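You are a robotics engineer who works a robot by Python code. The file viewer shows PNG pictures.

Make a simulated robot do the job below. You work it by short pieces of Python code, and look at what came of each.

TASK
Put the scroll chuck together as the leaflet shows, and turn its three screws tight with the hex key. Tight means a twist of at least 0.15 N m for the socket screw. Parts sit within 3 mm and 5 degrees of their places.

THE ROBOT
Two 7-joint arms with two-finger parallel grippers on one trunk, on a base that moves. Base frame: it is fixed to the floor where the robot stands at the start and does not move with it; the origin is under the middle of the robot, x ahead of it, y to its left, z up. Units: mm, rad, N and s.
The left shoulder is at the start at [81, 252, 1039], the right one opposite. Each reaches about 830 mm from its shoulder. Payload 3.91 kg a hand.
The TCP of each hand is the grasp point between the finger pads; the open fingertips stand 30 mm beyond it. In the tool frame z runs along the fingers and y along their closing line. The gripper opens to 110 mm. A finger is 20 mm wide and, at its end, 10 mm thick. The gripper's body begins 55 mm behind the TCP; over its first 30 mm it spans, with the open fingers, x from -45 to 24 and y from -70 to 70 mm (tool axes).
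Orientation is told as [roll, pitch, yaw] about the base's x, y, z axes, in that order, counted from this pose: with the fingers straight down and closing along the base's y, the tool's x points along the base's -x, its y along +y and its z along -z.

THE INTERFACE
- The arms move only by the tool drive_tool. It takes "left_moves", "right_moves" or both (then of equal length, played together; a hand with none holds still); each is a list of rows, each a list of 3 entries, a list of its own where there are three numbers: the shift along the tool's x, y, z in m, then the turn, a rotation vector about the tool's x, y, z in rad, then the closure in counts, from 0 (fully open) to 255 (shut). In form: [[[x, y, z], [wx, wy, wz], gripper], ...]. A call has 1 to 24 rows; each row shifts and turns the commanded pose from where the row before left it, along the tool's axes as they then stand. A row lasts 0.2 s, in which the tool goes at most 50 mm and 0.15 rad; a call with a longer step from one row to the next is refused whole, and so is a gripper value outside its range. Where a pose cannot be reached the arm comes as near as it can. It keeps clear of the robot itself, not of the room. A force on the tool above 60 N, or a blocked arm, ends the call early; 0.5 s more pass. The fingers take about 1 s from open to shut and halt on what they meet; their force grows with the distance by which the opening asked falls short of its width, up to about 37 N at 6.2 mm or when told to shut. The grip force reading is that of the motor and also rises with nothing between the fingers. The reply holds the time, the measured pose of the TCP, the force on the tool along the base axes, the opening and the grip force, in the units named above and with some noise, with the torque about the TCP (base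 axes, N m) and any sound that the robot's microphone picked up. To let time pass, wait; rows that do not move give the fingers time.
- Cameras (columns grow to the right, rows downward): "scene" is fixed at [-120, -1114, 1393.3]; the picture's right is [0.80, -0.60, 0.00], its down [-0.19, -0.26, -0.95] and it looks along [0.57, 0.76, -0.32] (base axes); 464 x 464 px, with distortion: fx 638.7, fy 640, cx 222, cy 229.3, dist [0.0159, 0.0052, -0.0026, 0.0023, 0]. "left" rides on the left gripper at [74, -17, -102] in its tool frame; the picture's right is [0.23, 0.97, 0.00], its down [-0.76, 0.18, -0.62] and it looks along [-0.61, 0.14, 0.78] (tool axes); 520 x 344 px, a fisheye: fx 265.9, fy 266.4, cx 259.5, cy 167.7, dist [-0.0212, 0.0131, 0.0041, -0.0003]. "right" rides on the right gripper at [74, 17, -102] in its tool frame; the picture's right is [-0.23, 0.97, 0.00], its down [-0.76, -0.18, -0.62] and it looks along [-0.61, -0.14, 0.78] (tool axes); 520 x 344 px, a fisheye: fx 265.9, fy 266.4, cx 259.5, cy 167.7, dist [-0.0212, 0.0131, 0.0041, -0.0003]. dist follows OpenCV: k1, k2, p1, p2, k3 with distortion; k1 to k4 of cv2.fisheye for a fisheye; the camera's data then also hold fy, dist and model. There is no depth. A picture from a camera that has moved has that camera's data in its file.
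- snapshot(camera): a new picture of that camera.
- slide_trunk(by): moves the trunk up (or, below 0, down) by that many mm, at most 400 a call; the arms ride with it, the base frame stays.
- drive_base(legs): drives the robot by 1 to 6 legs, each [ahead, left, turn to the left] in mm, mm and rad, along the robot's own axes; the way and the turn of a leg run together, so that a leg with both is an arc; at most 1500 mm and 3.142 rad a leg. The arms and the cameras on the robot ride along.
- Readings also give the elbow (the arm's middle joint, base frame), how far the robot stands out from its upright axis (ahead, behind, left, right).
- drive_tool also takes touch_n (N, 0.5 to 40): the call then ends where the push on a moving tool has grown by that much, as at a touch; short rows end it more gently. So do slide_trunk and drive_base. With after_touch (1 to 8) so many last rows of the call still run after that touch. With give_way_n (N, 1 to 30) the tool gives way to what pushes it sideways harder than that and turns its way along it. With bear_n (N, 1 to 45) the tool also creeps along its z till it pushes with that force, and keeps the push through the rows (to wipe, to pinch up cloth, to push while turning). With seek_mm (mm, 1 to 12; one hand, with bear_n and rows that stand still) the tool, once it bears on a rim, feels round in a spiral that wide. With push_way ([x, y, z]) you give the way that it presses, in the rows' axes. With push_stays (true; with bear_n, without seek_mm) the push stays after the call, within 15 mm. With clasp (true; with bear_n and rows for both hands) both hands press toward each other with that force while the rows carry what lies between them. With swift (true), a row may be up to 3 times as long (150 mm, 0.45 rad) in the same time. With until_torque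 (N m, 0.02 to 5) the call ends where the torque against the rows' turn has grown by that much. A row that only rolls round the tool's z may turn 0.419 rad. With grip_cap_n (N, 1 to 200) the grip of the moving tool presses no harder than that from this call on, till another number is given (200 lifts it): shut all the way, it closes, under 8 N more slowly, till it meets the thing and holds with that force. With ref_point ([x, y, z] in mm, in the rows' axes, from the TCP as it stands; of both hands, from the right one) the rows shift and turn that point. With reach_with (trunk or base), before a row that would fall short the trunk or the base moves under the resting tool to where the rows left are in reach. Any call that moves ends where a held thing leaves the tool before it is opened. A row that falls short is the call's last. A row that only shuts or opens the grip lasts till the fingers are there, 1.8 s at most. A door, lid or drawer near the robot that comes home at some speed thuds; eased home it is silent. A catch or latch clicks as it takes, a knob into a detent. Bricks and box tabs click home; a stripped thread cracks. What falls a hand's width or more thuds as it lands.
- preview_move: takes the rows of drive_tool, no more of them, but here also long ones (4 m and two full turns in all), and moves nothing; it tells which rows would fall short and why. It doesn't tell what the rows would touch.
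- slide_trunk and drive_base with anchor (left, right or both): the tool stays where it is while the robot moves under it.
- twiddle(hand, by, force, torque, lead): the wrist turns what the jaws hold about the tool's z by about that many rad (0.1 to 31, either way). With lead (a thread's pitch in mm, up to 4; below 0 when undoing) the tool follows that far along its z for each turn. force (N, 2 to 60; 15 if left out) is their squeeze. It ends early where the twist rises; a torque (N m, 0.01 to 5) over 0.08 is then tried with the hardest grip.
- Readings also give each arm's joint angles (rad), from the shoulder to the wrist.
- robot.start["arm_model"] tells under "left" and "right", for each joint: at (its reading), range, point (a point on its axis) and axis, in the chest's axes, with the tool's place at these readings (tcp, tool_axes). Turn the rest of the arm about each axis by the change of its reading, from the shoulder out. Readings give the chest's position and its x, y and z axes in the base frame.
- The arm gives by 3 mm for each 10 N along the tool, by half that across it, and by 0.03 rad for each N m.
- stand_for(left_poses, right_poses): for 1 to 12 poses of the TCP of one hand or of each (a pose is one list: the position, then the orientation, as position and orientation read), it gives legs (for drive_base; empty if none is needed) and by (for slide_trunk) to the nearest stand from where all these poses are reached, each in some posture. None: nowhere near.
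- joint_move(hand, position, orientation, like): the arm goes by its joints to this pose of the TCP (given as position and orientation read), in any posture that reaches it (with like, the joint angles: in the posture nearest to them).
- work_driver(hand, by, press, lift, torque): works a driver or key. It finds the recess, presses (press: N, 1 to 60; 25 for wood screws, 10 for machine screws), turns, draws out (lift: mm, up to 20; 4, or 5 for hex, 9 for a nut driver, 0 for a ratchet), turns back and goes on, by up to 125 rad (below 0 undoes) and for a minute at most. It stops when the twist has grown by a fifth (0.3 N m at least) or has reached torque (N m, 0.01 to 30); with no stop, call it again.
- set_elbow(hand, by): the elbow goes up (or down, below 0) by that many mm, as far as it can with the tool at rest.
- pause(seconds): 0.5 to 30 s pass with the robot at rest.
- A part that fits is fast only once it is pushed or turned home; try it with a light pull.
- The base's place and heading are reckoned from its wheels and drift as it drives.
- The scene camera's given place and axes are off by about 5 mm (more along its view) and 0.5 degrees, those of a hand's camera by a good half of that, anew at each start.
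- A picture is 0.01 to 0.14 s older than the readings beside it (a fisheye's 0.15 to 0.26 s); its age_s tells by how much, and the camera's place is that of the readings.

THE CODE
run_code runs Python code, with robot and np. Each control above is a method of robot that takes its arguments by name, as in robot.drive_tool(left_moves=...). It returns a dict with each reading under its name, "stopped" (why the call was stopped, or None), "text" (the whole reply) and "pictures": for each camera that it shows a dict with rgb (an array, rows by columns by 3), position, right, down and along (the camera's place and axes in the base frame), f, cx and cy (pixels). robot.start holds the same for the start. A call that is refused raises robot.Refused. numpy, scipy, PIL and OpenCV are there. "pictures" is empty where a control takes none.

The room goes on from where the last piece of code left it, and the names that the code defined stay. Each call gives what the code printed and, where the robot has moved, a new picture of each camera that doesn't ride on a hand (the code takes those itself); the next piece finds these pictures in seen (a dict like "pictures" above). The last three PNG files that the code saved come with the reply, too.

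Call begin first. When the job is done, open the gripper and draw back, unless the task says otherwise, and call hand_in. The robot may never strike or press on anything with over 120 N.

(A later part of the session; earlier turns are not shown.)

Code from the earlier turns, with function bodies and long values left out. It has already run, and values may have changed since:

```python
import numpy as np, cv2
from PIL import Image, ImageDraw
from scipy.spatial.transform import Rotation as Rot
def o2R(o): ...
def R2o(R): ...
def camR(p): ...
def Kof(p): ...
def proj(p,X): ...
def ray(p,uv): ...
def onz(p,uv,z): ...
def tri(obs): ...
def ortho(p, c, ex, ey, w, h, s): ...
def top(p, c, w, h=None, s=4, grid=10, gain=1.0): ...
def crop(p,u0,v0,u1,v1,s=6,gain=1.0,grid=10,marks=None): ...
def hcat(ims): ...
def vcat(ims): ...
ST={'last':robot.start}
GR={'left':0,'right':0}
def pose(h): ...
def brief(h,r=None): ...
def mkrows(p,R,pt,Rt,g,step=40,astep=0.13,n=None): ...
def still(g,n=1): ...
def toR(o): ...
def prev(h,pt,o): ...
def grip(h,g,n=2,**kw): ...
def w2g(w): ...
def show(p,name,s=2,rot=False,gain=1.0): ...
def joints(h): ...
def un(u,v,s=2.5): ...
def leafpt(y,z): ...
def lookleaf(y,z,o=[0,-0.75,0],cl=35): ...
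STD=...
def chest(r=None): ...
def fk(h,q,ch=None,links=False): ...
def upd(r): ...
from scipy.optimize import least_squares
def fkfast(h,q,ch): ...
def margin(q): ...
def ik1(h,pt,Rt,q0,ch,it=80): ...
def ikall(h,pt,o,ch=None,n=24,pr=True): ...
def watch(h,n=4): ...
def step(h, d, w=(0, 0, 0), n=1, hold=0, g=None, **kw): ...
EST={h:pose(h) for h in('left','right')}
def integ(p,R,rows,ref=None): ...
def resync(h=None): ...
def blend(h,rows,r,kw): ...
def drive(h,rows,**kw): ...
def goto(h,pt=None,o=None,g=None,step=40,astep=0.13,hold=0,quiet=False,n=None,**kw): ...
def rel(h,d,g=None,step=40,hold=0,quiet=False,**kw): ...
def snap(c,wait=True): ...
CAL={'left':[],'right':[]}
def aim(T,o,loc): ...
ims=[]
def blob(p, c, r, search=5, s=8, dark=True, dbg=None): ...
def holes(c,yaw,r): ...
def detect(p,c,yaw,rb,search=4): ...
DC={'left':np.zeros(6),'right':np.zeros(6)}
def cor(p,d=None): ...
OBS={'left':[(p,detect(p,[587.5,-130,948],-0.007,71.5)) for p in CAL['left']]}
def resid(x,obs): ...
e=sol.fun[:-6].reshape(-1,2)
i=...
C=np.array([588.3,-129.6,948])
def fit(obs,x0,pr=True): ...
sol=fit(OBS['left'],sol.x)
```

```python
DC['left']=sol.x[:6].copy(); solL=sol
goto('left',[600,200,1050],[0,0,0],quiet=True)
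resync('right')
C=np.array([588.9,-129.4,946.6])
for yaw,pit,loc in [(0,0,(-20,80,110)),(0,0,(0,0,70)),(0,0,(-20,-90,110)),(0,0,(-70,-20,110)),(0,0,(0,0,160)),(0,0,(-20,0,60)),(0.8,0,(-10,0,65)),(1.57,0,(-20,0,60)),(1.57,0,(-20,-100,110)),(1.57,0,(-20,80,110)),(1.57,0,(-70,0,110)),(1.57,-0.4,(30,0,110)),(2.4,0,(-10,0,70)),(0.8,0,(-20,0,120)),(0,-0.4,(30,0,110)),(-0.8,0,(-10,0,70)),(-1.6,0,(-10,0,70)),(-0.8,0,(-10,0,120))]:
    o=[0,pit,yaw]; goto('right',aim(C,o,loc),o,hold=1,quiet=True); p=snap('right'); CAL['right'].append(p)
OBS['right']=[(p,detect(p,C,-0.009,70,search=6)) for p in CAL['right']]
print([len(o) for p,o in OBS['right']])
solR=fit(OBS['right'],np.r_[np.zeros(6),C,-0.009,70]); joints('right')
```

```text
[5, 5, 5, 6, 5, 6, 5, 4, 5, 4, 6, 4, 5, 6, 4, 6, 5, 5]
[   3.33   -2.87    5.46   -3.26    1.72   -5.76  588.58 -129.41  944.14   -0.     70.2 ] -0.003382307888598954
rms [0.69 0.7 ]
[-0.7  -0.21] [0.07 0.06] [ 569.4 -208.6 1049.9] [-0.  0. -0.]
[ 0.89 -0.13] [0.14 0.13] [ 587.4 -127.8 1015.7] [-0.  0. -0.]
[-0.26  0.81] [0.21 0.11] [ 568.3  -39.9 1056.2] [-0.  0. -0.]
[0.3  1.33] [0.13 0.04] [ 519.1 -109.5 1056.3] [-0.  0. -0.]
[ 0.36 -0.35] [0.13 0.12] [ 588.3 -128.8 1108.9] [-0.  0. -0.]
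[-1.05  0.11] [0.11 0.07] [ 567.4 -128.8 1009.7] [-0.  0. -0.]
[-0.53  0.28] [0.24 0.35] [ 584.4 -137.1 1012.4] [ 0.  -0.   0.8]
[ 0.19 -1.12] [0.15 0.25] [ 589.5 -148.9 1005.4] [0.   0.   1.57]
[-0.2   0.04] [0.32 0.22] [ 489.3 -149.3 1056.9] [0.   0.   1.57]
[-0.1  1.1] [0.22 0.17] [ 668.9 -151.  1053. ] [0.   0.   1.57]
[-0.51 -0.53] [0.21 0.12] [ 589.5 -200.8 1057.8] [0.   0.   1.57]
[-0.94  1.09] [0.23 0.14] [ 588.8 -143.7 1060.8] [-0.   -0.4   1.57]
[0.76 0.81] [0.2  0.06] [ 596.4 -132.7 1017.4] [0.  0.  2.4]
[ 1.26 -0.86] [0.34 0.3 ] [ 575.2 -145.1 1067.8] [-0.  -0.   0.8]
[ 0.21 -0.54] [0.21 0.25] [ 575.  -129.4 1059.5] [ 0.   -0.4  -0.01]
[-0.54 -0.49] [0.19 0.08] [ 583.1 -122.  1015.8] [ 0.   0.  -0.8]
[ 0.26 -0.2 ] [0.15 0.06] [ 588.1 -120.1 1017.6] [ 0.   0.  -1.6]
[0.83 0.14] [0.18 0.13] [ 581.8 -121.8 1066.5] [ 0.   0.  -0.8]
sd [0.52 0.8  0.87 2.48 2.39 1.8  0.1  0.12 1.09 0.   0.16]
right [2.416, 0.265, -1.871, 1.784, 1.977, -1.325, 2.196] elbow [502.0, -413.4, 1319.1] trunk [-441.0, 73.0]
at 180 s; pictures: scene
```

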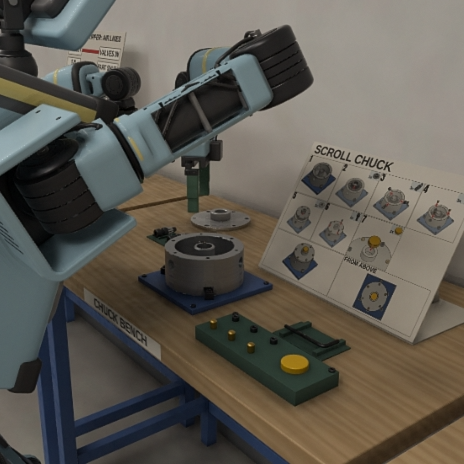

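```python
DC['right']=solR.x[:6].copy()
goto('right',[560,-330,1060],[0,0,0],quiet=True)
FP={'left':[],'right':[]}
def tool2w(p,X): return p['tcp'][0]+np.atleast_2d(X)@p['tcp'][1].T
for h in('left','right'):
    ims=[]
    for g in (120,200,255):
        drive(h,still(g,1)); p=snap(h); p['w']=ST['last'][h+'_gripper_width']; FP[h].append(p); w=p['w']/2
        X=[[x,s*(w+t),30] for x in(10,-10) for s in(1,-1) for t in(0,10)]+[[10,s*w,z] for s in(1,-1) for z in (0,10,20,-10,-20)]
        ims.append(crop(p,170,85,350,215,s=3.6,gain=1.8,marks=proj(cor(p),tool2w(p,X)))); print(p['w'])
    hcat(ims).save(h+'.png')
```

```text
58.5
23.4
0.0
58.8
23.6
0.0
at 190 s; pictures: scene, left.png, right.png
```

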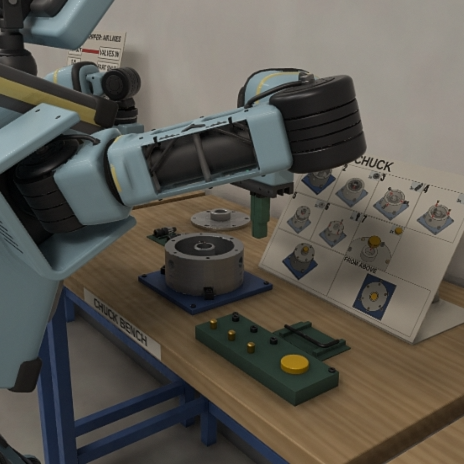

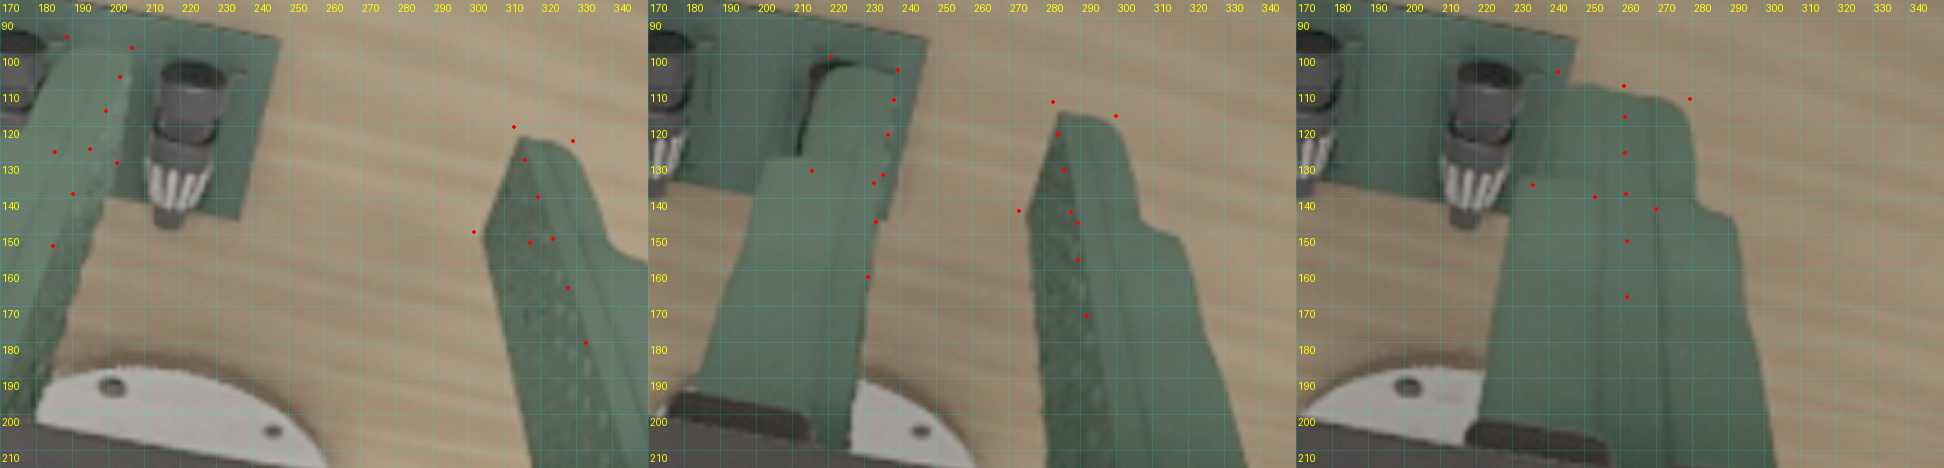

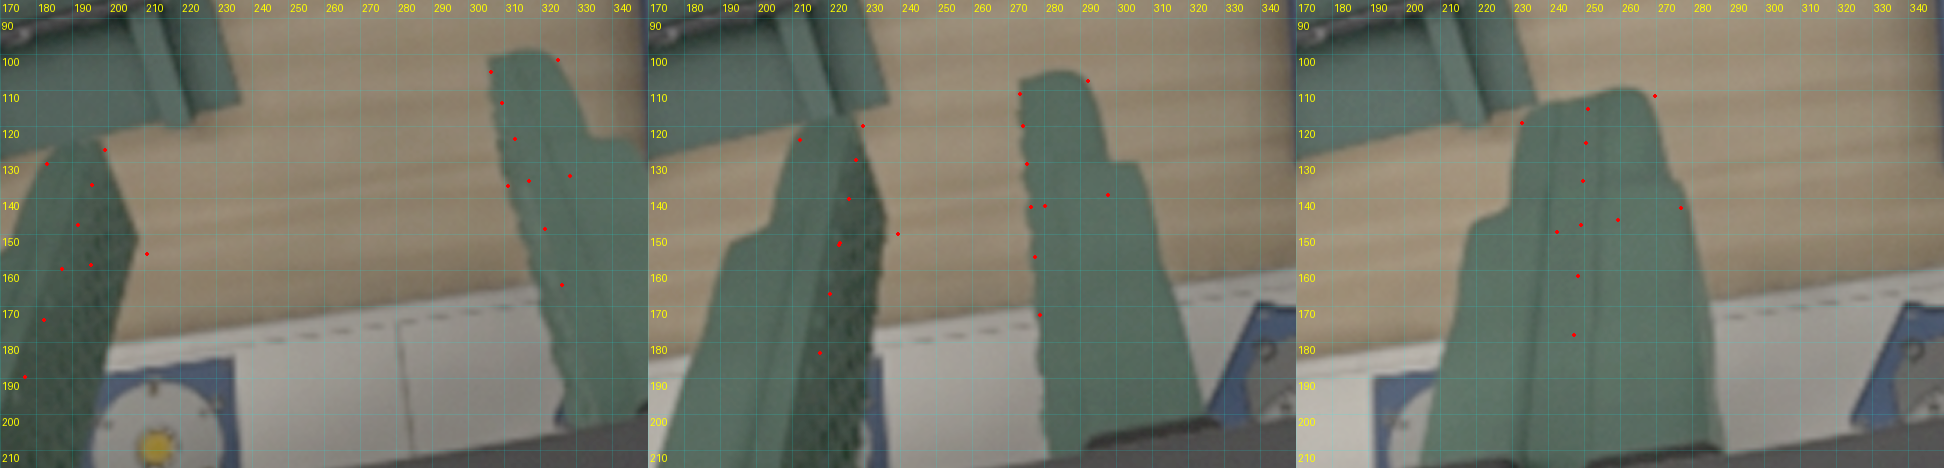

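```python
goto('left',[560,200,1030],[0,0,0],quiet=True)
goto('right',[600,-520,1030],[0,0,0],quiet=True)
FP={'left':[],'right':[]}
for h in('left','right'):
    ims=[]
    for g in (200,120,0):
        drive(h,still(g,1)); p=snap(h); p['w']=ST['last'][h+'_gripper_width']; FP[h].append(p); w=p['w']/2
        col=[]
        for s in (1,-1):
            X=[[10,s*w,30],[-10,s*w,30]]; uv=proj(cor(p),tool2w(p,X)); c=np.round(uv.mean(0))
            col.append(crop(p,c[0]-25,c[1]-27,c[0]+25,c[1]+27,s=12,gain=1.8,grid=5,marks=uv))
        ims.append(vcat(col))
    hcat(ims).save(h+'.png')
```

```text
at 200 s; pictures: scene, left.png, right.png
```

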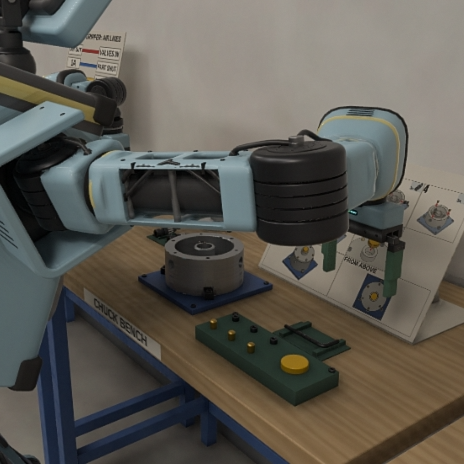

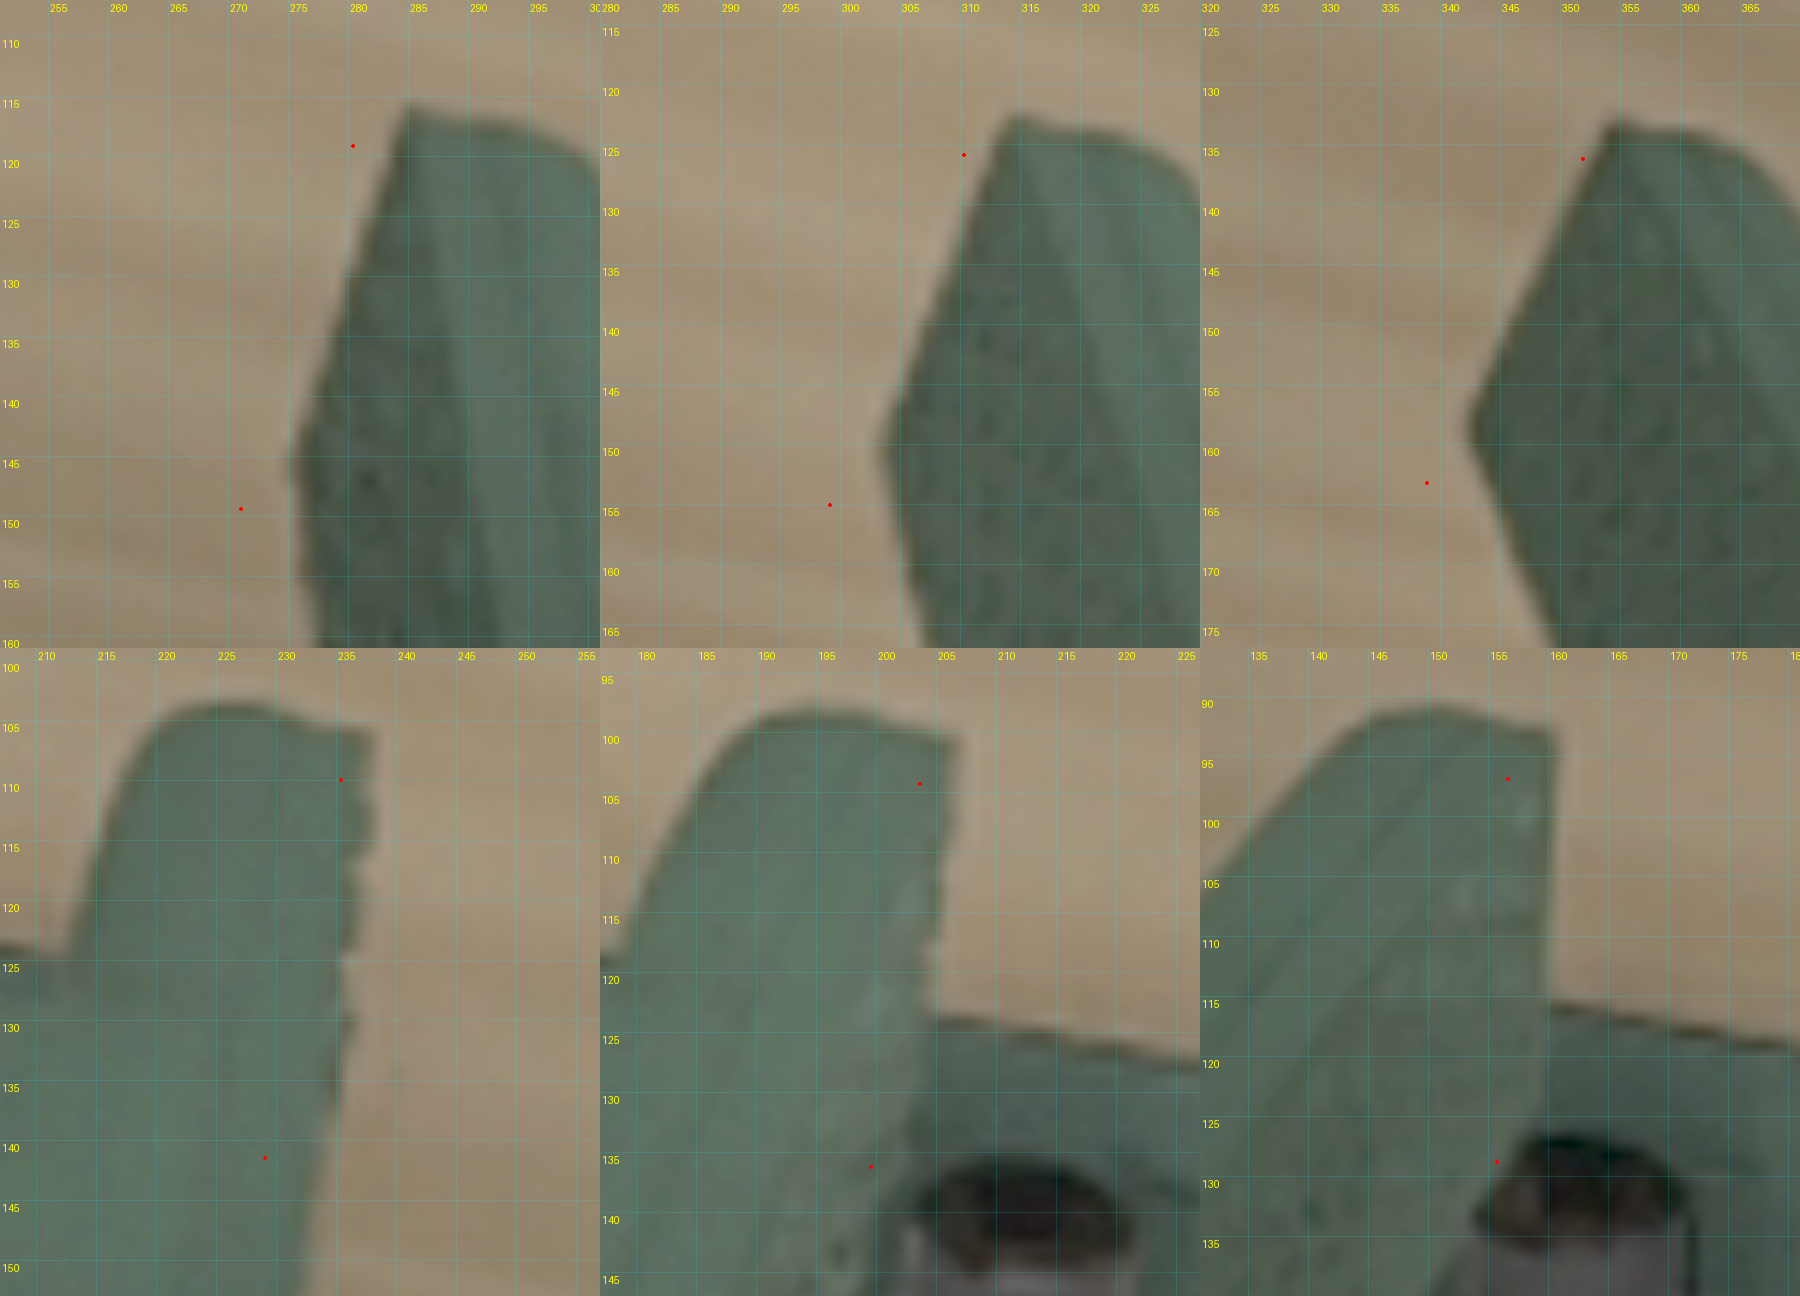

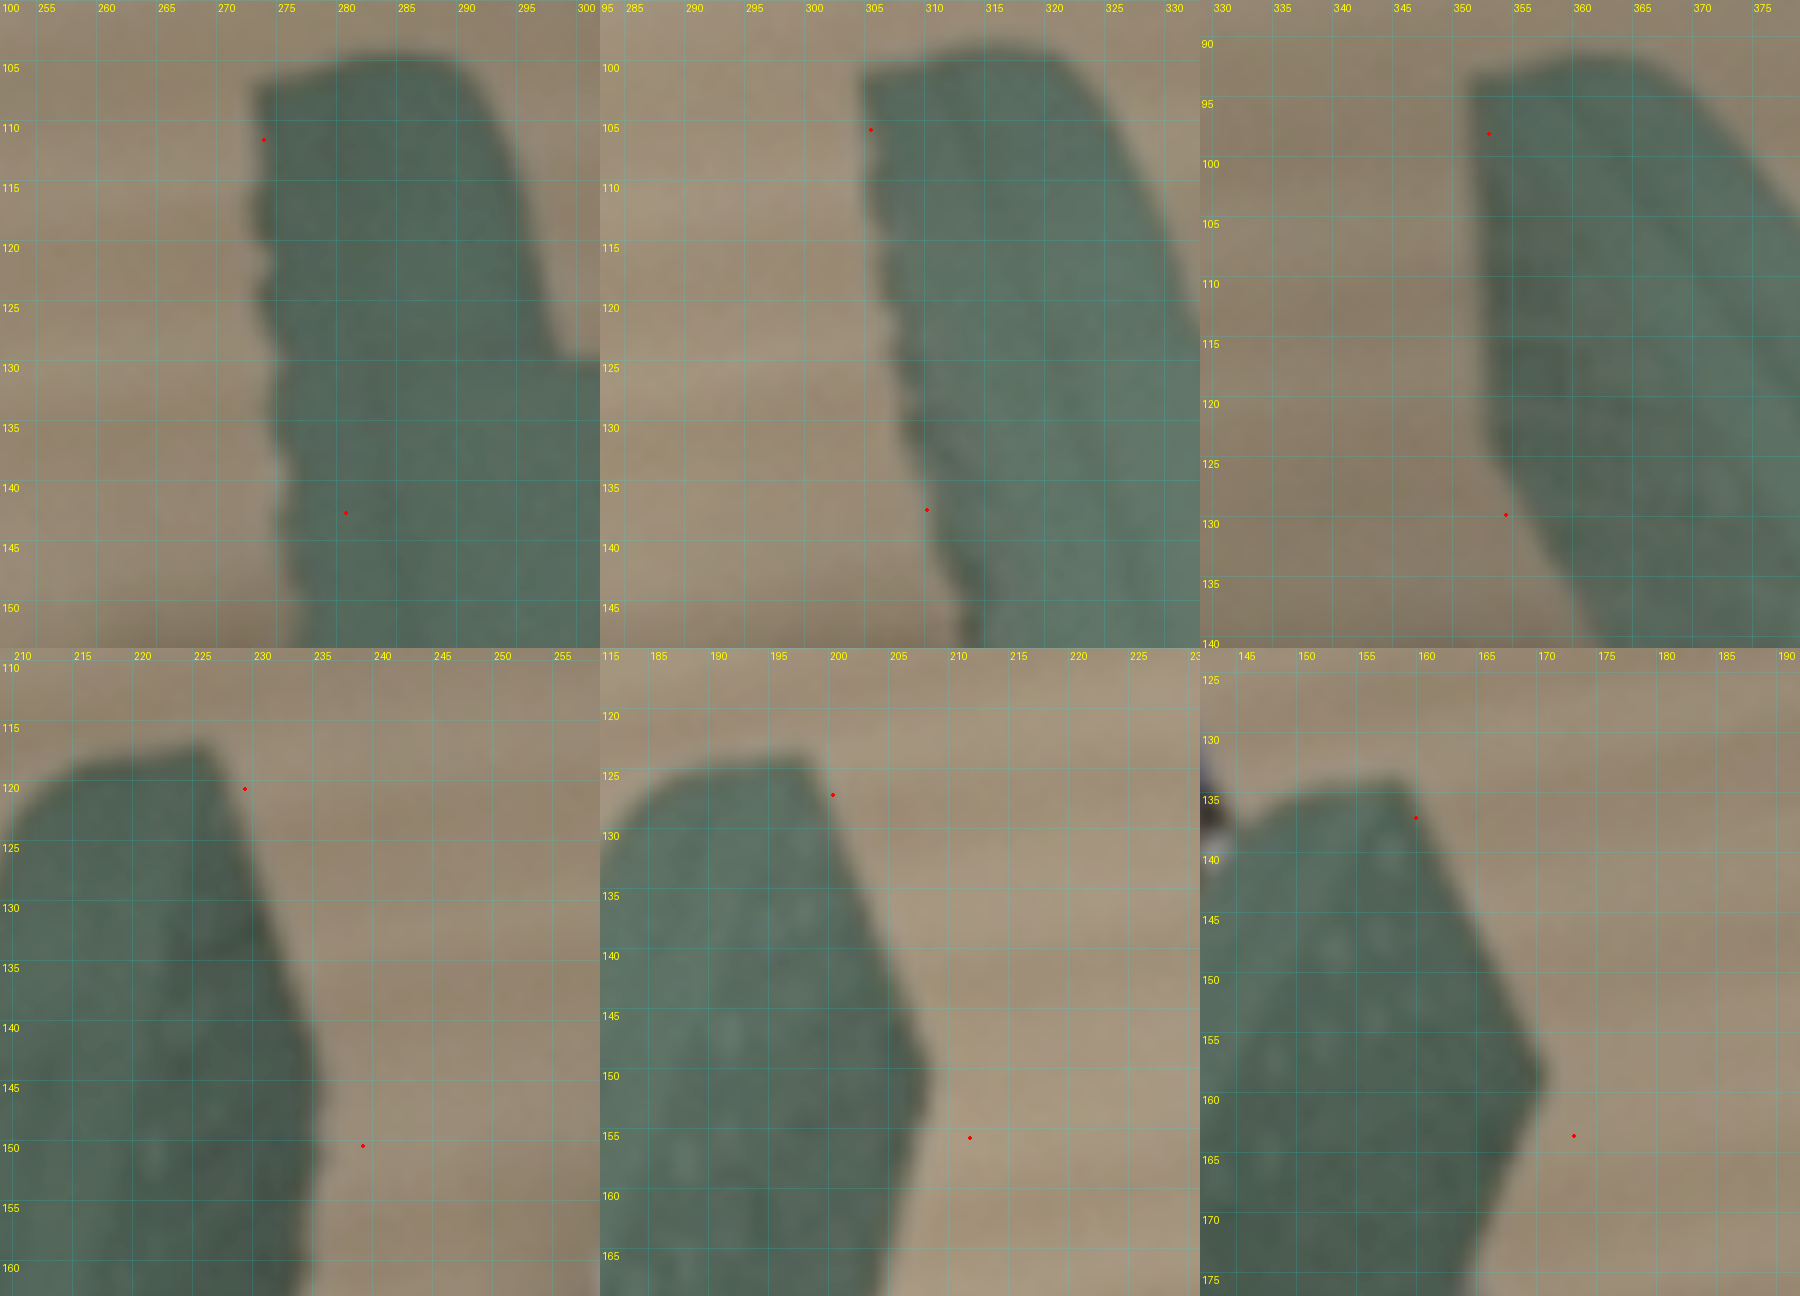

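```python
for h in('left','right'):
    for p in CAL[h][::2]+FP[h]:
        t,R=p['tcp']; print(h,R.T@(p['position']-t),(R.T@camR(p))[:,2]*1000,(R.T@camR(p))[:,0]*1000)
```

```text
left [  74.26  -17.13 -102.07] [-607.98  140.4   781.44] [226.33 974.05   1.08]
left [  74.17  -17.12 -102.12] [-607.9   141.04  781.39] [226.01 974.12  -0.  ]
left [  71.62  -18.35 -100.57] [-605.99  141.85  782.72] [226.79 973.94  -0.92]
left [  74.77  -17.06 -103.14] [-606.39  142.62  782.27] [228.7 973.5  -0.2]
left [  74.43  -16.34 -100.72] [-606.81  141.56  782.14] [226.07 974.11  -0.91]
left [  74.71  -16.19 -102.72] [-607.6   140.83  781.66] [226.52 974.01   0.59]
left [  73.48  -16.28 -101.86] [-605.89  140.28  783.08] [228.16 973.62   2.12]
left [  73.08  -16.18 -102.06] [-604.63  143.56  783.46] [229.52 973.3   -1.22]
left [  75.13  -15.87 -102.93] [-608.94  141.56  780.48] [226.36 974.04  -0.06]
left [  75.14  -17.57 -102.63] [-608.02  140.21  781.44] [227.75 973.72   2.5 ]
left [  75.72  -16.81 -102.54] [-605.41  142.37  783.08] [228.19 973.62  -0.59]
left [ 74.95 -15.82 -99.63] [-606.74  142.69  781.99] [227.82 973.7   -0.9 ]
left [ 74.95 -15.82 -99.53] [-606.75  142.66  781.99] [227.74 973.72  -0.93]
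left [ 75.05 -15.82 -99.52] [-606.77  142.69  781.97] [227.82 973.7   -0.9 ]
right [  73.74   17.75 -102.44] [-606.94 -140.83  782.17] [-226.    974.13    0.02]
right [  74.94   16.75 -102.04] [-607.8  -139.3   781.78] [-226.47  974.01   -2.52]
right [  73.94   16.45 -102.34] [-607.71 -139.51  781.81] [-225.26  974.3    -1.24]
right [  74.94   19.1  -102.72] [-606.41 -141.65  782.44] [-225.58  974.22    1.53]
right [  73.3    16.91 -100.6 ] [-607.58 -140.03  781.82] [-225.19  974.32   -0.5 ]
right [  71.96   17.96 -101.5 ] [-607.61 -142.54  781.34] [-228.29  973.59    0.08]
right [  73.69   17.39 -100.49] [-607.56 -142.62  781.36] [-227.64  973.75    0.73]
right [  74.77   16.47 -101.99] [-608.92 -138.93  780.97] [-224.37  974.5    -1.58]
right [  73.72   16.86 -101.64] [-606.99 -145.18  781.33] [-228.93  973.44    3.03]
right [  74.36   16.15 -101.28] [-604.73 -142.86  783.51] [-228.09  973.64    1.47]
right [  74.36   16.15 -101.28] [-604.74 -142.95  783.49] [-228.18  973.62    1.51]
right [  74.36   16.15 -101.28] [-604.72 -142.94  783.51] [-228.18  973.62    1.51]
at 200 s; pictures: none, as the robot has not moved
```

```python
MNT={}
for h in('left','right'):
    ts=[p['tcp'][1].T@(p['position']-p['tcp'][0]) for p in CAL[h]]; Rs=Rot.from_matrix([p['tcp'][1].T@camR(p) for p in CAL[h]]).mean().as_matrix()
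    MNT[h]=(np.array([74,-17 if h=='left' else 17,-102.]),Rs); print(np.mean(ts,0),Rs.T)
def viaTCP(p,a=1.0):
    q=dict(p); t,R=p['tcp']; m,Rm=MNT[p['name']]
    q['position']=p['position']+a*(t+R@m-p['position']); Rc=camR(p); w=Rot.from_matrix(R@Rm@Rc.T).as_rotvec()
    q['right'],q['down'],q['along']=(Rot.from_rotvec(a*w).as_matrix()@Rc).T; return q
for h in('left','right'):
    for a in (0,0.5,1):
        print(h,a); fit([(viaTCP(p,a),o) for p,o in OBS[h]],np.r_[np.zeros(6),C,-0.009,70],pr=False)
```

```text
[  74.27  -16.87 -102.14] [[ 0.23  0.97  0.  ]
 [-0.76  0.18 -0.62]
 [-0.61  0.14  0.78]]
[  73.89   17.01 -101.61] [[-0.23  0.97 -0.  ]
 [-0.76 -0.18 -0.62]
 [-0.61 -0.14  0.78]]
left 0
[   1.34   -0.28    6.06    3.42   -1.6     2.5   588.91 -129.41  946.61   -0.01   69.84] -0.009678358644527006
rms [0.59 0.73]
sd [0.37 0.62 0.59 1.87 1.57 1.29 0.1  0.1  0.75 0.   0.12]
left 0.5
[   1.13    0.26    5.      2.92   -0.56    2.29  589.04 -129.58  947.46   -0.01   69.93] -0.008955549713754484
rms [0.37 0.43]
sd [0.21 0.32 0.31 1.03 0.91 0.74 0.05 0.06 0.4  0.   0.08]
left 1
[   1.02    1.02    3.77    2.53    0.02    2.24  589.18 -129.74  948.55   -0.01   70.06] -0.008600135758258947
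rms [0.53 0.42]
sd [0.28 0.43 0.47 1.22 1.21 0.9  0.06 0.06 0.58 0.   0.11]
right 0
[   3.33   -2.87    5.46   -3.26    1.72   -5.76  588.58 -129.41  944.14   -0.     70.2 ] -0.003382238817839166
rms [0.69 0.7 ]
sd [0.52 0.8  0.87 2.48 2.39 1.8  0.1  0.12 1.09 0.   0.16]
right 0.5
[   3.63   -2.22    4.78   -4.66   -0.23   -4.08  588.86 -129.52  945.57   -0.01   70.13] -0.005555104920697089
rms [0.51 0.42]
sd [0.31 0.43 0.42 1.41 1.39 1.12 0.06 0.07 0.54 0.   0.1 ]
right 1
[   3.92   -1.3     3.92   -5.28   -2.09   -2.57  589.06 -129.62  947.21   -0.01   70.11] -0.008023822388630485
rms [0.59 0.66]
sd [0.44 0.62 0.55 2.14 2.04 1.52 0.09 0.1  0.72 0.   0.16]
at 200 s; pictures: none, as the robot has not moved
```

```python
def snap(c,wait=True):
    if wait and c!='scene': upd(robot.pause(seconds=0.5))
    p=robot.snapshot(camera=c)['pictures'][c]; p['name']=c
    if c!='scene':
        p['tcp']=pose(c); p['q']=ST['last'][c+'_joint angles']; p['ch']=chest(); p['w']=ST['last'][c+'_gripper_width']; p['est']=EST[c]
    return p
C=np.array([589.0,-129.6,947.])
goto('right',[560,-330,1040],[0,0,0],quiet=True)
goto('right',[560,-130,1020],[0,0,0],quiet=True)
TS=[]; cum=np.zeros(3)
for d in [(0,0,0),(0.5,0,0),(0.5,0,0),(0.5,0,0),(0.5,0,0),(-0.5,0,0),(-0.5,0,0),(-1,0,0),(0,0.5,0),(0,0.5,0),(0,0.5,0),(0,-0.5,0),(0,-1,0),(0,0,-5),(0,0,5),(10,0,0),(-10,0,0),(0,10,0),(0,-10,0)]:
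    step('right',d,hold=1); cum=cum+d; p=snap('right'); TS.append((cum,p))
def vis(p,R):
    o=detect(cor(p),C,-0.008,70,4); H=holes(C,-0.008,70)
    def f(x):
        q=dict(p); q['position']=x; q['right'],q['down'],q['along']=R.T
        return np.concatenate([proj(q,H[k])[0]-uv for k,uv,s in o])
    return least_squares(f,p['position']).x
Rc=camR(cor(TS[0][1])); V=np.array([vis(p,Rc) for c,p in TS]); cm=np.array([c for c,p in TS])
T_=np.array([p['tcp'][0] for c,p in TS]); K_=np.array([p['position'] for c,p in TS]); F_=np.array([fk('right',p['q'],p['ch'])[0] for c,p in TS])
z=lambda A:(A-cm)-(A-cm).mean(0)
print('cmd | vision-cmd | tcp-cmd | cam-cmd | fk-cmd'); print(np.c_[cm,z(V),z(T_),z(K_),z(F_)].round(1)); print([z(A).std(0) for A in (V,T_,K_,F_)])
```

```text
cmd | vision-cmd | tcp-cmd | cam-cmd | fk-cmd
[[ 0.   0.   0.  -0.6 -2.5 -0.6 -0.5 -2.6  0.2 -0.7 -2.7 -0.1 -0.6 -2.5 -0. ]
 [ 0.5  0.   0.  -0.5 -1.7  0.5  0.6 -2.2 -0.3 -0.5 -3.   0.6 -0.2 -2.1  0.5]
 [ 1.   0.   0.  -0.5 -0.9  0.5 -0.9 -1.1  0.3  1.1 -0.3 -0.1 -0.3 -1.2 -0.1]
 [ 1.5  0.   0.  -0.4 -0.1  0.4 -0.6  0.1 -0.1  0.2 -0.7 -0.1 -0.2 -0.1  0.6]
 [ 2.   0.   0.  -0.9 -0.1  0.4 -1.1  0.1 -0.1 -0.3 -0.7 -0.1 -0.7 -0.1  0.6]
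 [ 1.5  0.   0.  -0.3 -0.1  0.4 -0.6  0.1 -0.1  0.2 -0.7 -0.1 -0.2 -0.1  0.6]
 [ 1.   0.   0.   0.2 -0.1  0.4 -0.1  0.1 -0.1  0.7 -0.7 -0.1  0.3 -0.1  0.6]
 [ 0.   0.   0.   1.1 -0.1  0.4  0.9  0.1 -0.1  1.7 -0.7 -0.1  1.3 -0.1  0.6]
 [ 0.   0.5  0.   0.9  0.8  0.4  0.4  0.5 -0.3  1.1  0.8  0.2  0.5  0.9  0.4]
 [ 0.   1.   0.   0.9  0.3 -0.7  1.2  0.2 -0.8 -0.1  0.4 -0.4  1.   0.  -0.9]
 [ 0.   1.5  0.  -0.   0.5 -0.6 -0.6  1.  -0.4 -1.2  1.3 -0.3 -0.2  0.6 -0.6]
 [ 0.   1.   0.   0.   1.  -0.6 -0.5  1.5 -0.4 -1.1  1.8 -0.3 -0.2  1.1 -0.6]
 [ 0.   0.   0.  -0.5  1.1  0.4 -0.8  2.9  2.1 -1.4  2.2  0.9 -0.7  1.5  0.7]
 [ 0.   0.  -5.   0.2  0.5  0.4  1.5  0.6  1.4 -0.1  1.5  0.5 -0.   0.6  0.4]
 [ 0.   0.   0.   0.2  0.4  0.4  0.  -0.7  0.8 -0.1  0.3  0.7  0.6 -0.   0.4]
 [10.   0.   0.   0.3  0.  -0.5 -0.5 -0.1 -0.5  0.1  0.8 -1.1 -0.2  0.3 -0.8]
 [ 0.   0.   0.   0.1 -0.1 -1.3  0.3 -0.6 -1.1 -0.3 -0.3 -1.5  0.1 -0.6 -1.5]
 [ 0.  10.   0.  -0.4  0.7 -0.1  0.3  0.4 -0.1  0.8 -0.5  0.7 -0.3  1.1 -0.6]
 [ 0.   0.   0.   0.2  0.2 -0.3  1.   0.4 -0.1  0.1  0.3  0.3  0.2  0.8 -0.5]]
[array([0.53, 0.86, 0.54]), array([0.75, 1.18, 0.72]), array([0.8 , 1.31, 0.58]), array([0.52, 1.02, 0.66])]
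at 223 s; pictures: scene
```

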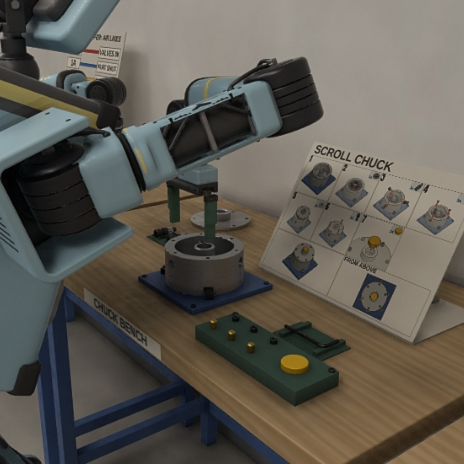

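```python
FC={'left':[(23.4,1,1,284.7,115.6),(23.4,1,-1,275.2,145.3),(58.5,1,1,314.0,122.3),(58.5,1,-1,303.2,150.0),(109.8,1,1,353.9,132.8),(109.8,1,-1,342.3,158.3),(23.4,-1,1,238.3,105.8),(58.5,-1,1,207.3,100.2),(109.8,-1,1,161.1,92.7)],
'right':[(23.6,1,1,272.8,106.6),(58.8,1,1,304.5,100.8),(109.9,1,1,351.2,93.0),(109.9,1,-1,352.9,124.3),(23.6,-1,1,226.8,116.8),(23.6,-1,-1,235.9,146.3),(58.8,-1,1,198.7,123.5),(58.8,-1,-1,208.8,150.6),(109.9,-1,1,159.2,133.5),(109.9,-1,-1,171.3,158.6)]}
def toolcam(h,d=None,p=None):
    q=dict(p or CAL[h][0]); m,Rm=MNT[h]; q['position']=m; q['right'],q['down'],q['along']=Rm.T; return cor(q,d)
OB2={h:[(viaTCP(p,0.55),o) for p,o in OBS[h]] for h in OBS}
def res2(x,parts=False):
    H=holes(x[12:15],x[15],70); E=[];Fg=[]
    for i,h in enumerate(('left','right')):
        d=x[6*i:6*i+6]
        for p,o in OB2[h]:
            q=cor(p,d); e=np.array([proj(q,H[k])[0]-uv for k,uv,sc in o]); m=e.mean(0)
            E+=list(m/0.5)+list(((e-m)/0.2).ravel())
        q=toolcam(h,d)
        for w,s,sx,u,v in FC[h]: Fg+=list((proj(q,[sx*x[16],s*(w/2+x[17]),x[18]])[0]-[u,v])/0.3)
    if parts: return np.array(E),np.array(Fg)*0.3
    return np.r_[E,Fg,(x[18]-30)/0.7,x[17]/0.5]
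s2=least_squares(res2,np.r_[np.zeros(12),C,-0.008,10,0,30],loss='soft_l1')
print(s2.x[:6],s2.x[6:12],s2.x[12:],s2.x[15]); E,Fg=res2(s2.x,True); print(E.std(),Fg.reshape(-1,2).T)
print('sd',np.sqrt(np.diag(np.linalg.inv(s2.jac.T@s2.jac))))
```

```text
[ 0.89  0.42  4.74  2.89 -0.23  2.45] [ 3.71 -0.79  3.66 -3.31 -1.98 -1.54] [ 588.99 -129.62  947.56   -0.01    9.74    0.96   30.27] -0.008542221964840621
0.6799805004859993 [[-0.54 -0.2   0.2   0.22  0.12 -0.74 -0.01 -1.24 -0.49 -0.14  0.46 -0.53 -0.52  0.13  0.66 -1.28 -0.22 -0.35  0.22]
 [ 0.02 -0.64  0.22  0.41 -0.28  0.17  0.32 -0.01  0.17  0.19 -0.1   0.16 -0.52 -0.33 -1.21 -0.1   0.21 -0.23  0.13]]
sd [0.17 0.32 0.36 0.9  1.01 0.92 0.19 0.33 0.36 1.01 1.09 0.94 0.08 0.07 0.46 0.   0.07 0.08 0.48]
at 223 s; pictures: none, as the robot has not moved
```

```python
DC={'left':s2.x[:6].copy(),'right':s2.x[6:12].copy()}; C=s2.x[12:15].copy(); CY=s2.x[15]
TCAM={h:toolcam(h) for h in DC}
LOG={'left':[],'right':[]}
for h in LOG:
    for p in [p for c,p in TS if p['name']==h]: LOG[h].append((np.array(p['q']),p['ch'],p['tcp'][0],p['tcp'][1]))
def upd(r):
    if 'left_position' in r:
        ST['last']=r
        for h in LOG:
            q=np.array(r[h+'_joint angles']); t,R=pose(h)
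            if not LOG[h] or np.linalg.norm(LOG[h][-1][2]-t)>0.6: LOG[h].append((q,chest(r),t,R,np.array(r[h+'_wrist_force'])))
    for k in r:
        if k not in STD and k!='arm_model' and 'joints allow' not in k and 'mean force' not in k: print('  !!',k,':',r[k])
    return r
FKP={h:np.zeros(16) for h in LOG}
def fkc(h,q,ch,x=None):
    x=FKP[h] if x is None else x
    u,s,vt=np.linalg.svd(ch[1]); cR=u@vt
    p,R,P,A=fkfast(h,np.array(q)+x[:7]/1000,(ch[0],cR))
    u,s,vt=np.linalg.svd(R); R=u@vt
    return p+cR@x[7:10]+R@x[10:13],R@cv2.Rodrigues(x[13:16]/1000)[0]
def fkfit(h,pr=True):
    D=[l for l in LOG[h] if len(l)<5 or np.linalg.norm(l[4])<9][-250:]
    def f(x):
        e=[]
        for l in D:
            p,R=fkc(h,l[0],l[1],x); e+=list((l[2]-p)/0.6)+list(cv2.Rodrigues(l[3]@R.T)[0].ravel()/0.0015)
        return np.r_[e,x[:7]/2,x[7:13]/1.0,x[13:]/2]
    s=least_squares(f,FKP[h],max_nfev=4,loss='soft_l1'); FKP[h]=s.x; e=s.fun[:-16].reshape(-1,6)*np.r_[[0.6]*3,[1.5]*3]
    if pr: print(h,len(D),s.x,'res',e.std(0))
def best(h):
    r=ST['last']; p,R=fkc(h,r[h+'_joint angles'],chest()); pm,Rm=pose(h)
    return p+0.2*(pm-p),Rot.from_rotvec(0.2*Rot.from_matrix(Rm@R.T).as_rotvec()).as_matrix()@R
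def place(p,t,R):
    q=dict(p); c=TCAM[p['name']]; q['position']=t+R@c['position']; q['right'],q['down'],q['along']=(R@camR(c)).T; q['tcp']=(t,R); return q
def snap(c,wait=True):
    if c=='scene':
        p=robot.snapshot(camera=c)['pictures'][c]; p['name']=c; return p
    if wait: upd(robot.pause(seconds=0.5))
    p=robot.snapshot(camera=c)['pictures'][c]; p['name']=c
    p['q']=ST['last'][c+'_joint angles']; p['ch']=chest(); p['w']=ST['last'][c+'_gripper_width']
    t,R=best(c); m,Rm=MNT[c]; Rc=camR(p)@Rm.T; tc=p['position']-Rc@m
    p['raw']=(tc,Rc,pose(c))
    t=t+0.17*(tc-t); R=Rot.from_rotvec(0.17*Rot.from_matrix(Rc@R.T).as_rotvec()).as_matrix()@R
    return place(p,t,R)
goto('right',[520,-420,1060],[0,0,0],quiet=True)
SC=np.array([516,316,885.]); V=[]
for yaw,loc in [(0,(-20,0,110)),(0,(-10,0,65)),(-1.57,(-10,0,65)),(-0.8,(-50,0,70))]:
    o=[0,0,yaw]; goto('left',aim(SC,o,loc),o,quiet=True); V.append(snap('left'))
fkfit('left'); fkfit('right')
vcat([hcat([top(p,SC,140,s=5,gain=1.6) for p in V[:2]]),hcat([top(p,SC,140,s=5,gain=1.6) for p in V[2:]])]).save('a.png'); joints('left')
```

```text
left 5 [ 0.2   1.37  0.15  0.36  0.35  0.25 -0.6  -0.19  0.66  0.28  0.09  0.25 -0.33 -0.15 -0.26  0.6 ] res [0.47 0.65 0.31 1.05 1.24 1.9 ]
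right 20 [-0.73 -1.09  0.41 -0.53  0.38 -0.41  0.09 -0.24 -0.02  0.24  0.11 -0.02 -0.29  0.05  1.23  0.12] res [0.56 0.47 0.66 0.71 0.87 1.11]
left [1.621, 1.67, -1.386, 2.201, 1.508, -1.433, -0.255] elbow [205.4, 485.3, 1189.4] trunk [-440.0, 74.0]
at 234 s; pictures: scene, a.png
```

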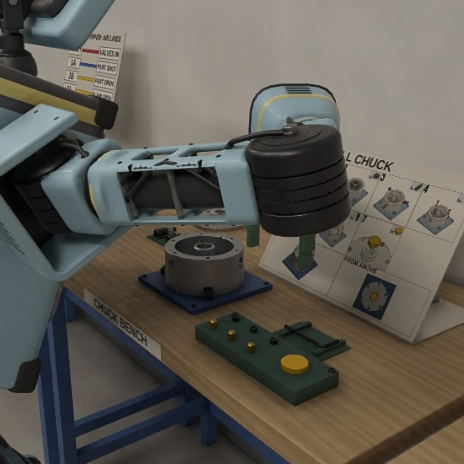

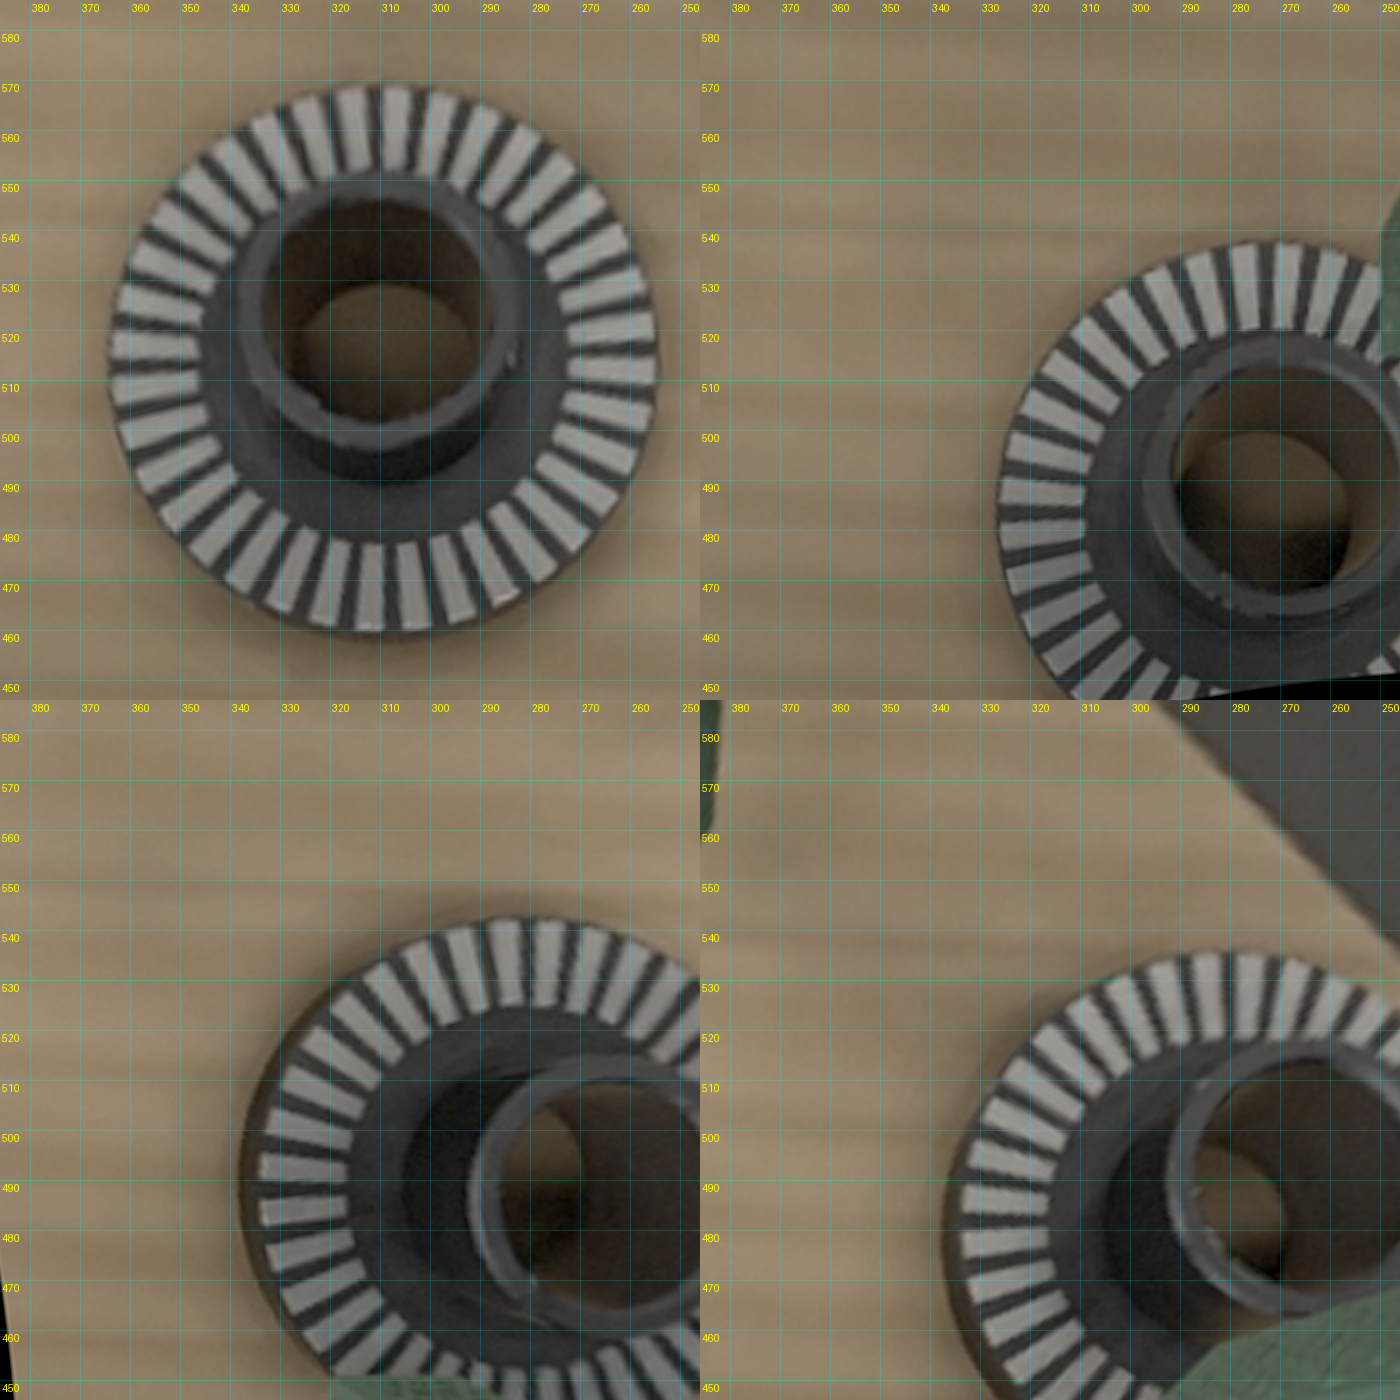

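```python
for p in V: print(p['tcp'][0],R2o(p['tcp'][1]),p['raw'][0],p['raw'][2][0],p['q'],p['ch'][0])
print(ST['last']['text'])
for l in LOG['left']: print(l[2],l[4])
vcat([hcat([Image.fromarray(p['rgb']).rotate(180) for p in V[:2]]),hcat([Image.fromarray(p['rgb']).rotate(180) for p in V[2:]])]).resize((1560,1032)).save('a.png')
crop(seen['scene'],0,150,260,330,s=4,grid=0).save('b.png')
```

```text
[495.47 316.23 994.76] [-0.  0. -0.] [495.17 316.84 995.33] [494.7 316.8 995.1] [1.843, 1.576, -1.445, 2.241, 1.58, -1.581, 0.667] [ 186.9 -101.7 1188. ]
[508.65 316.44 949.22] [-0. -0. -0.] [507.15 316.57 948.11] [508.1 317.5 950.2] [1.751, 1.532, -1.501, 2.19, 1.485, -1.464, 0.665] [ 186.9 -101.7 1188. ]
[517.76 326.88 949.88] [-0.   -0.   -1.56] [517.47 327.86 950.61] [517.3 327.8 950.7] [1.672, 1.522, -1.414, 2.138, 1.496, -1.473, -0.942] [ 186.9 -101.7 1188. ]
[482.05 353.53 952.93] [ 0.   0.  -0.8] [481.52 353.63 953.32] [482.3 354.3 953.6] [1.621, 1.67, -1.386, 2.201, 1.508, -1.433, -0.255] [ 186.9 -101.7 1188. ]
time_s: 233.7
left_position: [482.3, 354.3, 953.6]
left_orientation: [0.001, 0.0, -0.796]
left_wrist_force: [-0.1, 0.9, 0.3]
left_mean force: [0.24, 0.23, 0.33]
left_torque: [-0.03, 0.01, -0.02]
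left_gripper_width: 110.0
left_grip_force: 0.1
left_joint angles: [1.621, 1.67, -1.386, 2.201, 1.508, -1.433, -0.255]
left_elbow: [205.4, 485.3, 1189.4]
right_position: [520.9, -423.0, 1059.8]
right_orientation: [0.0, 0.001, 0.001]
right_wrist_force: [0.3, 0.2, 0.7]
right_mean force: [0.1, 0.32, -0.37]
right_torque: [-0.01, 0.02, 0.01]
right_gripper_width: 110.1
right_grip_force: 0.1
right_joint angles: [2.44, 1.248, -1.873, 2.25, 1.785, -1.6, 0.979]
right_elbow: [324.8, -661.1, 1234.2]
trunk travel left (down, up): [-440.0, 74.0]
robot x, y, heading: [155.1, -101.6, -0.003]
stands out: [419.0, 280.0, 653.0, 629.0]
chest position: [186.9, -101.7, 1188.0]
chest axes: [[0.9269, -0.0038, -0.3752], [0.0041, 1.0, 0.0], [0.3752, -0.0015, 0.927]]
[ 560.3  201.8 1028.2] [ 0.4  0.2 -0.7]
[494.3 317.1 995.2] [ 0.2 -0.8 -0.3]
[508.  317.3 950. ] [ 0.5  0.5 -0.5]
[517.4 327.8 950.7] [0.4 0.5 0. ]
[482.1 354.4 953.7] [ 0.1 -0.4 -0.1]
at 234 s; pictures: a.png, b.png
```

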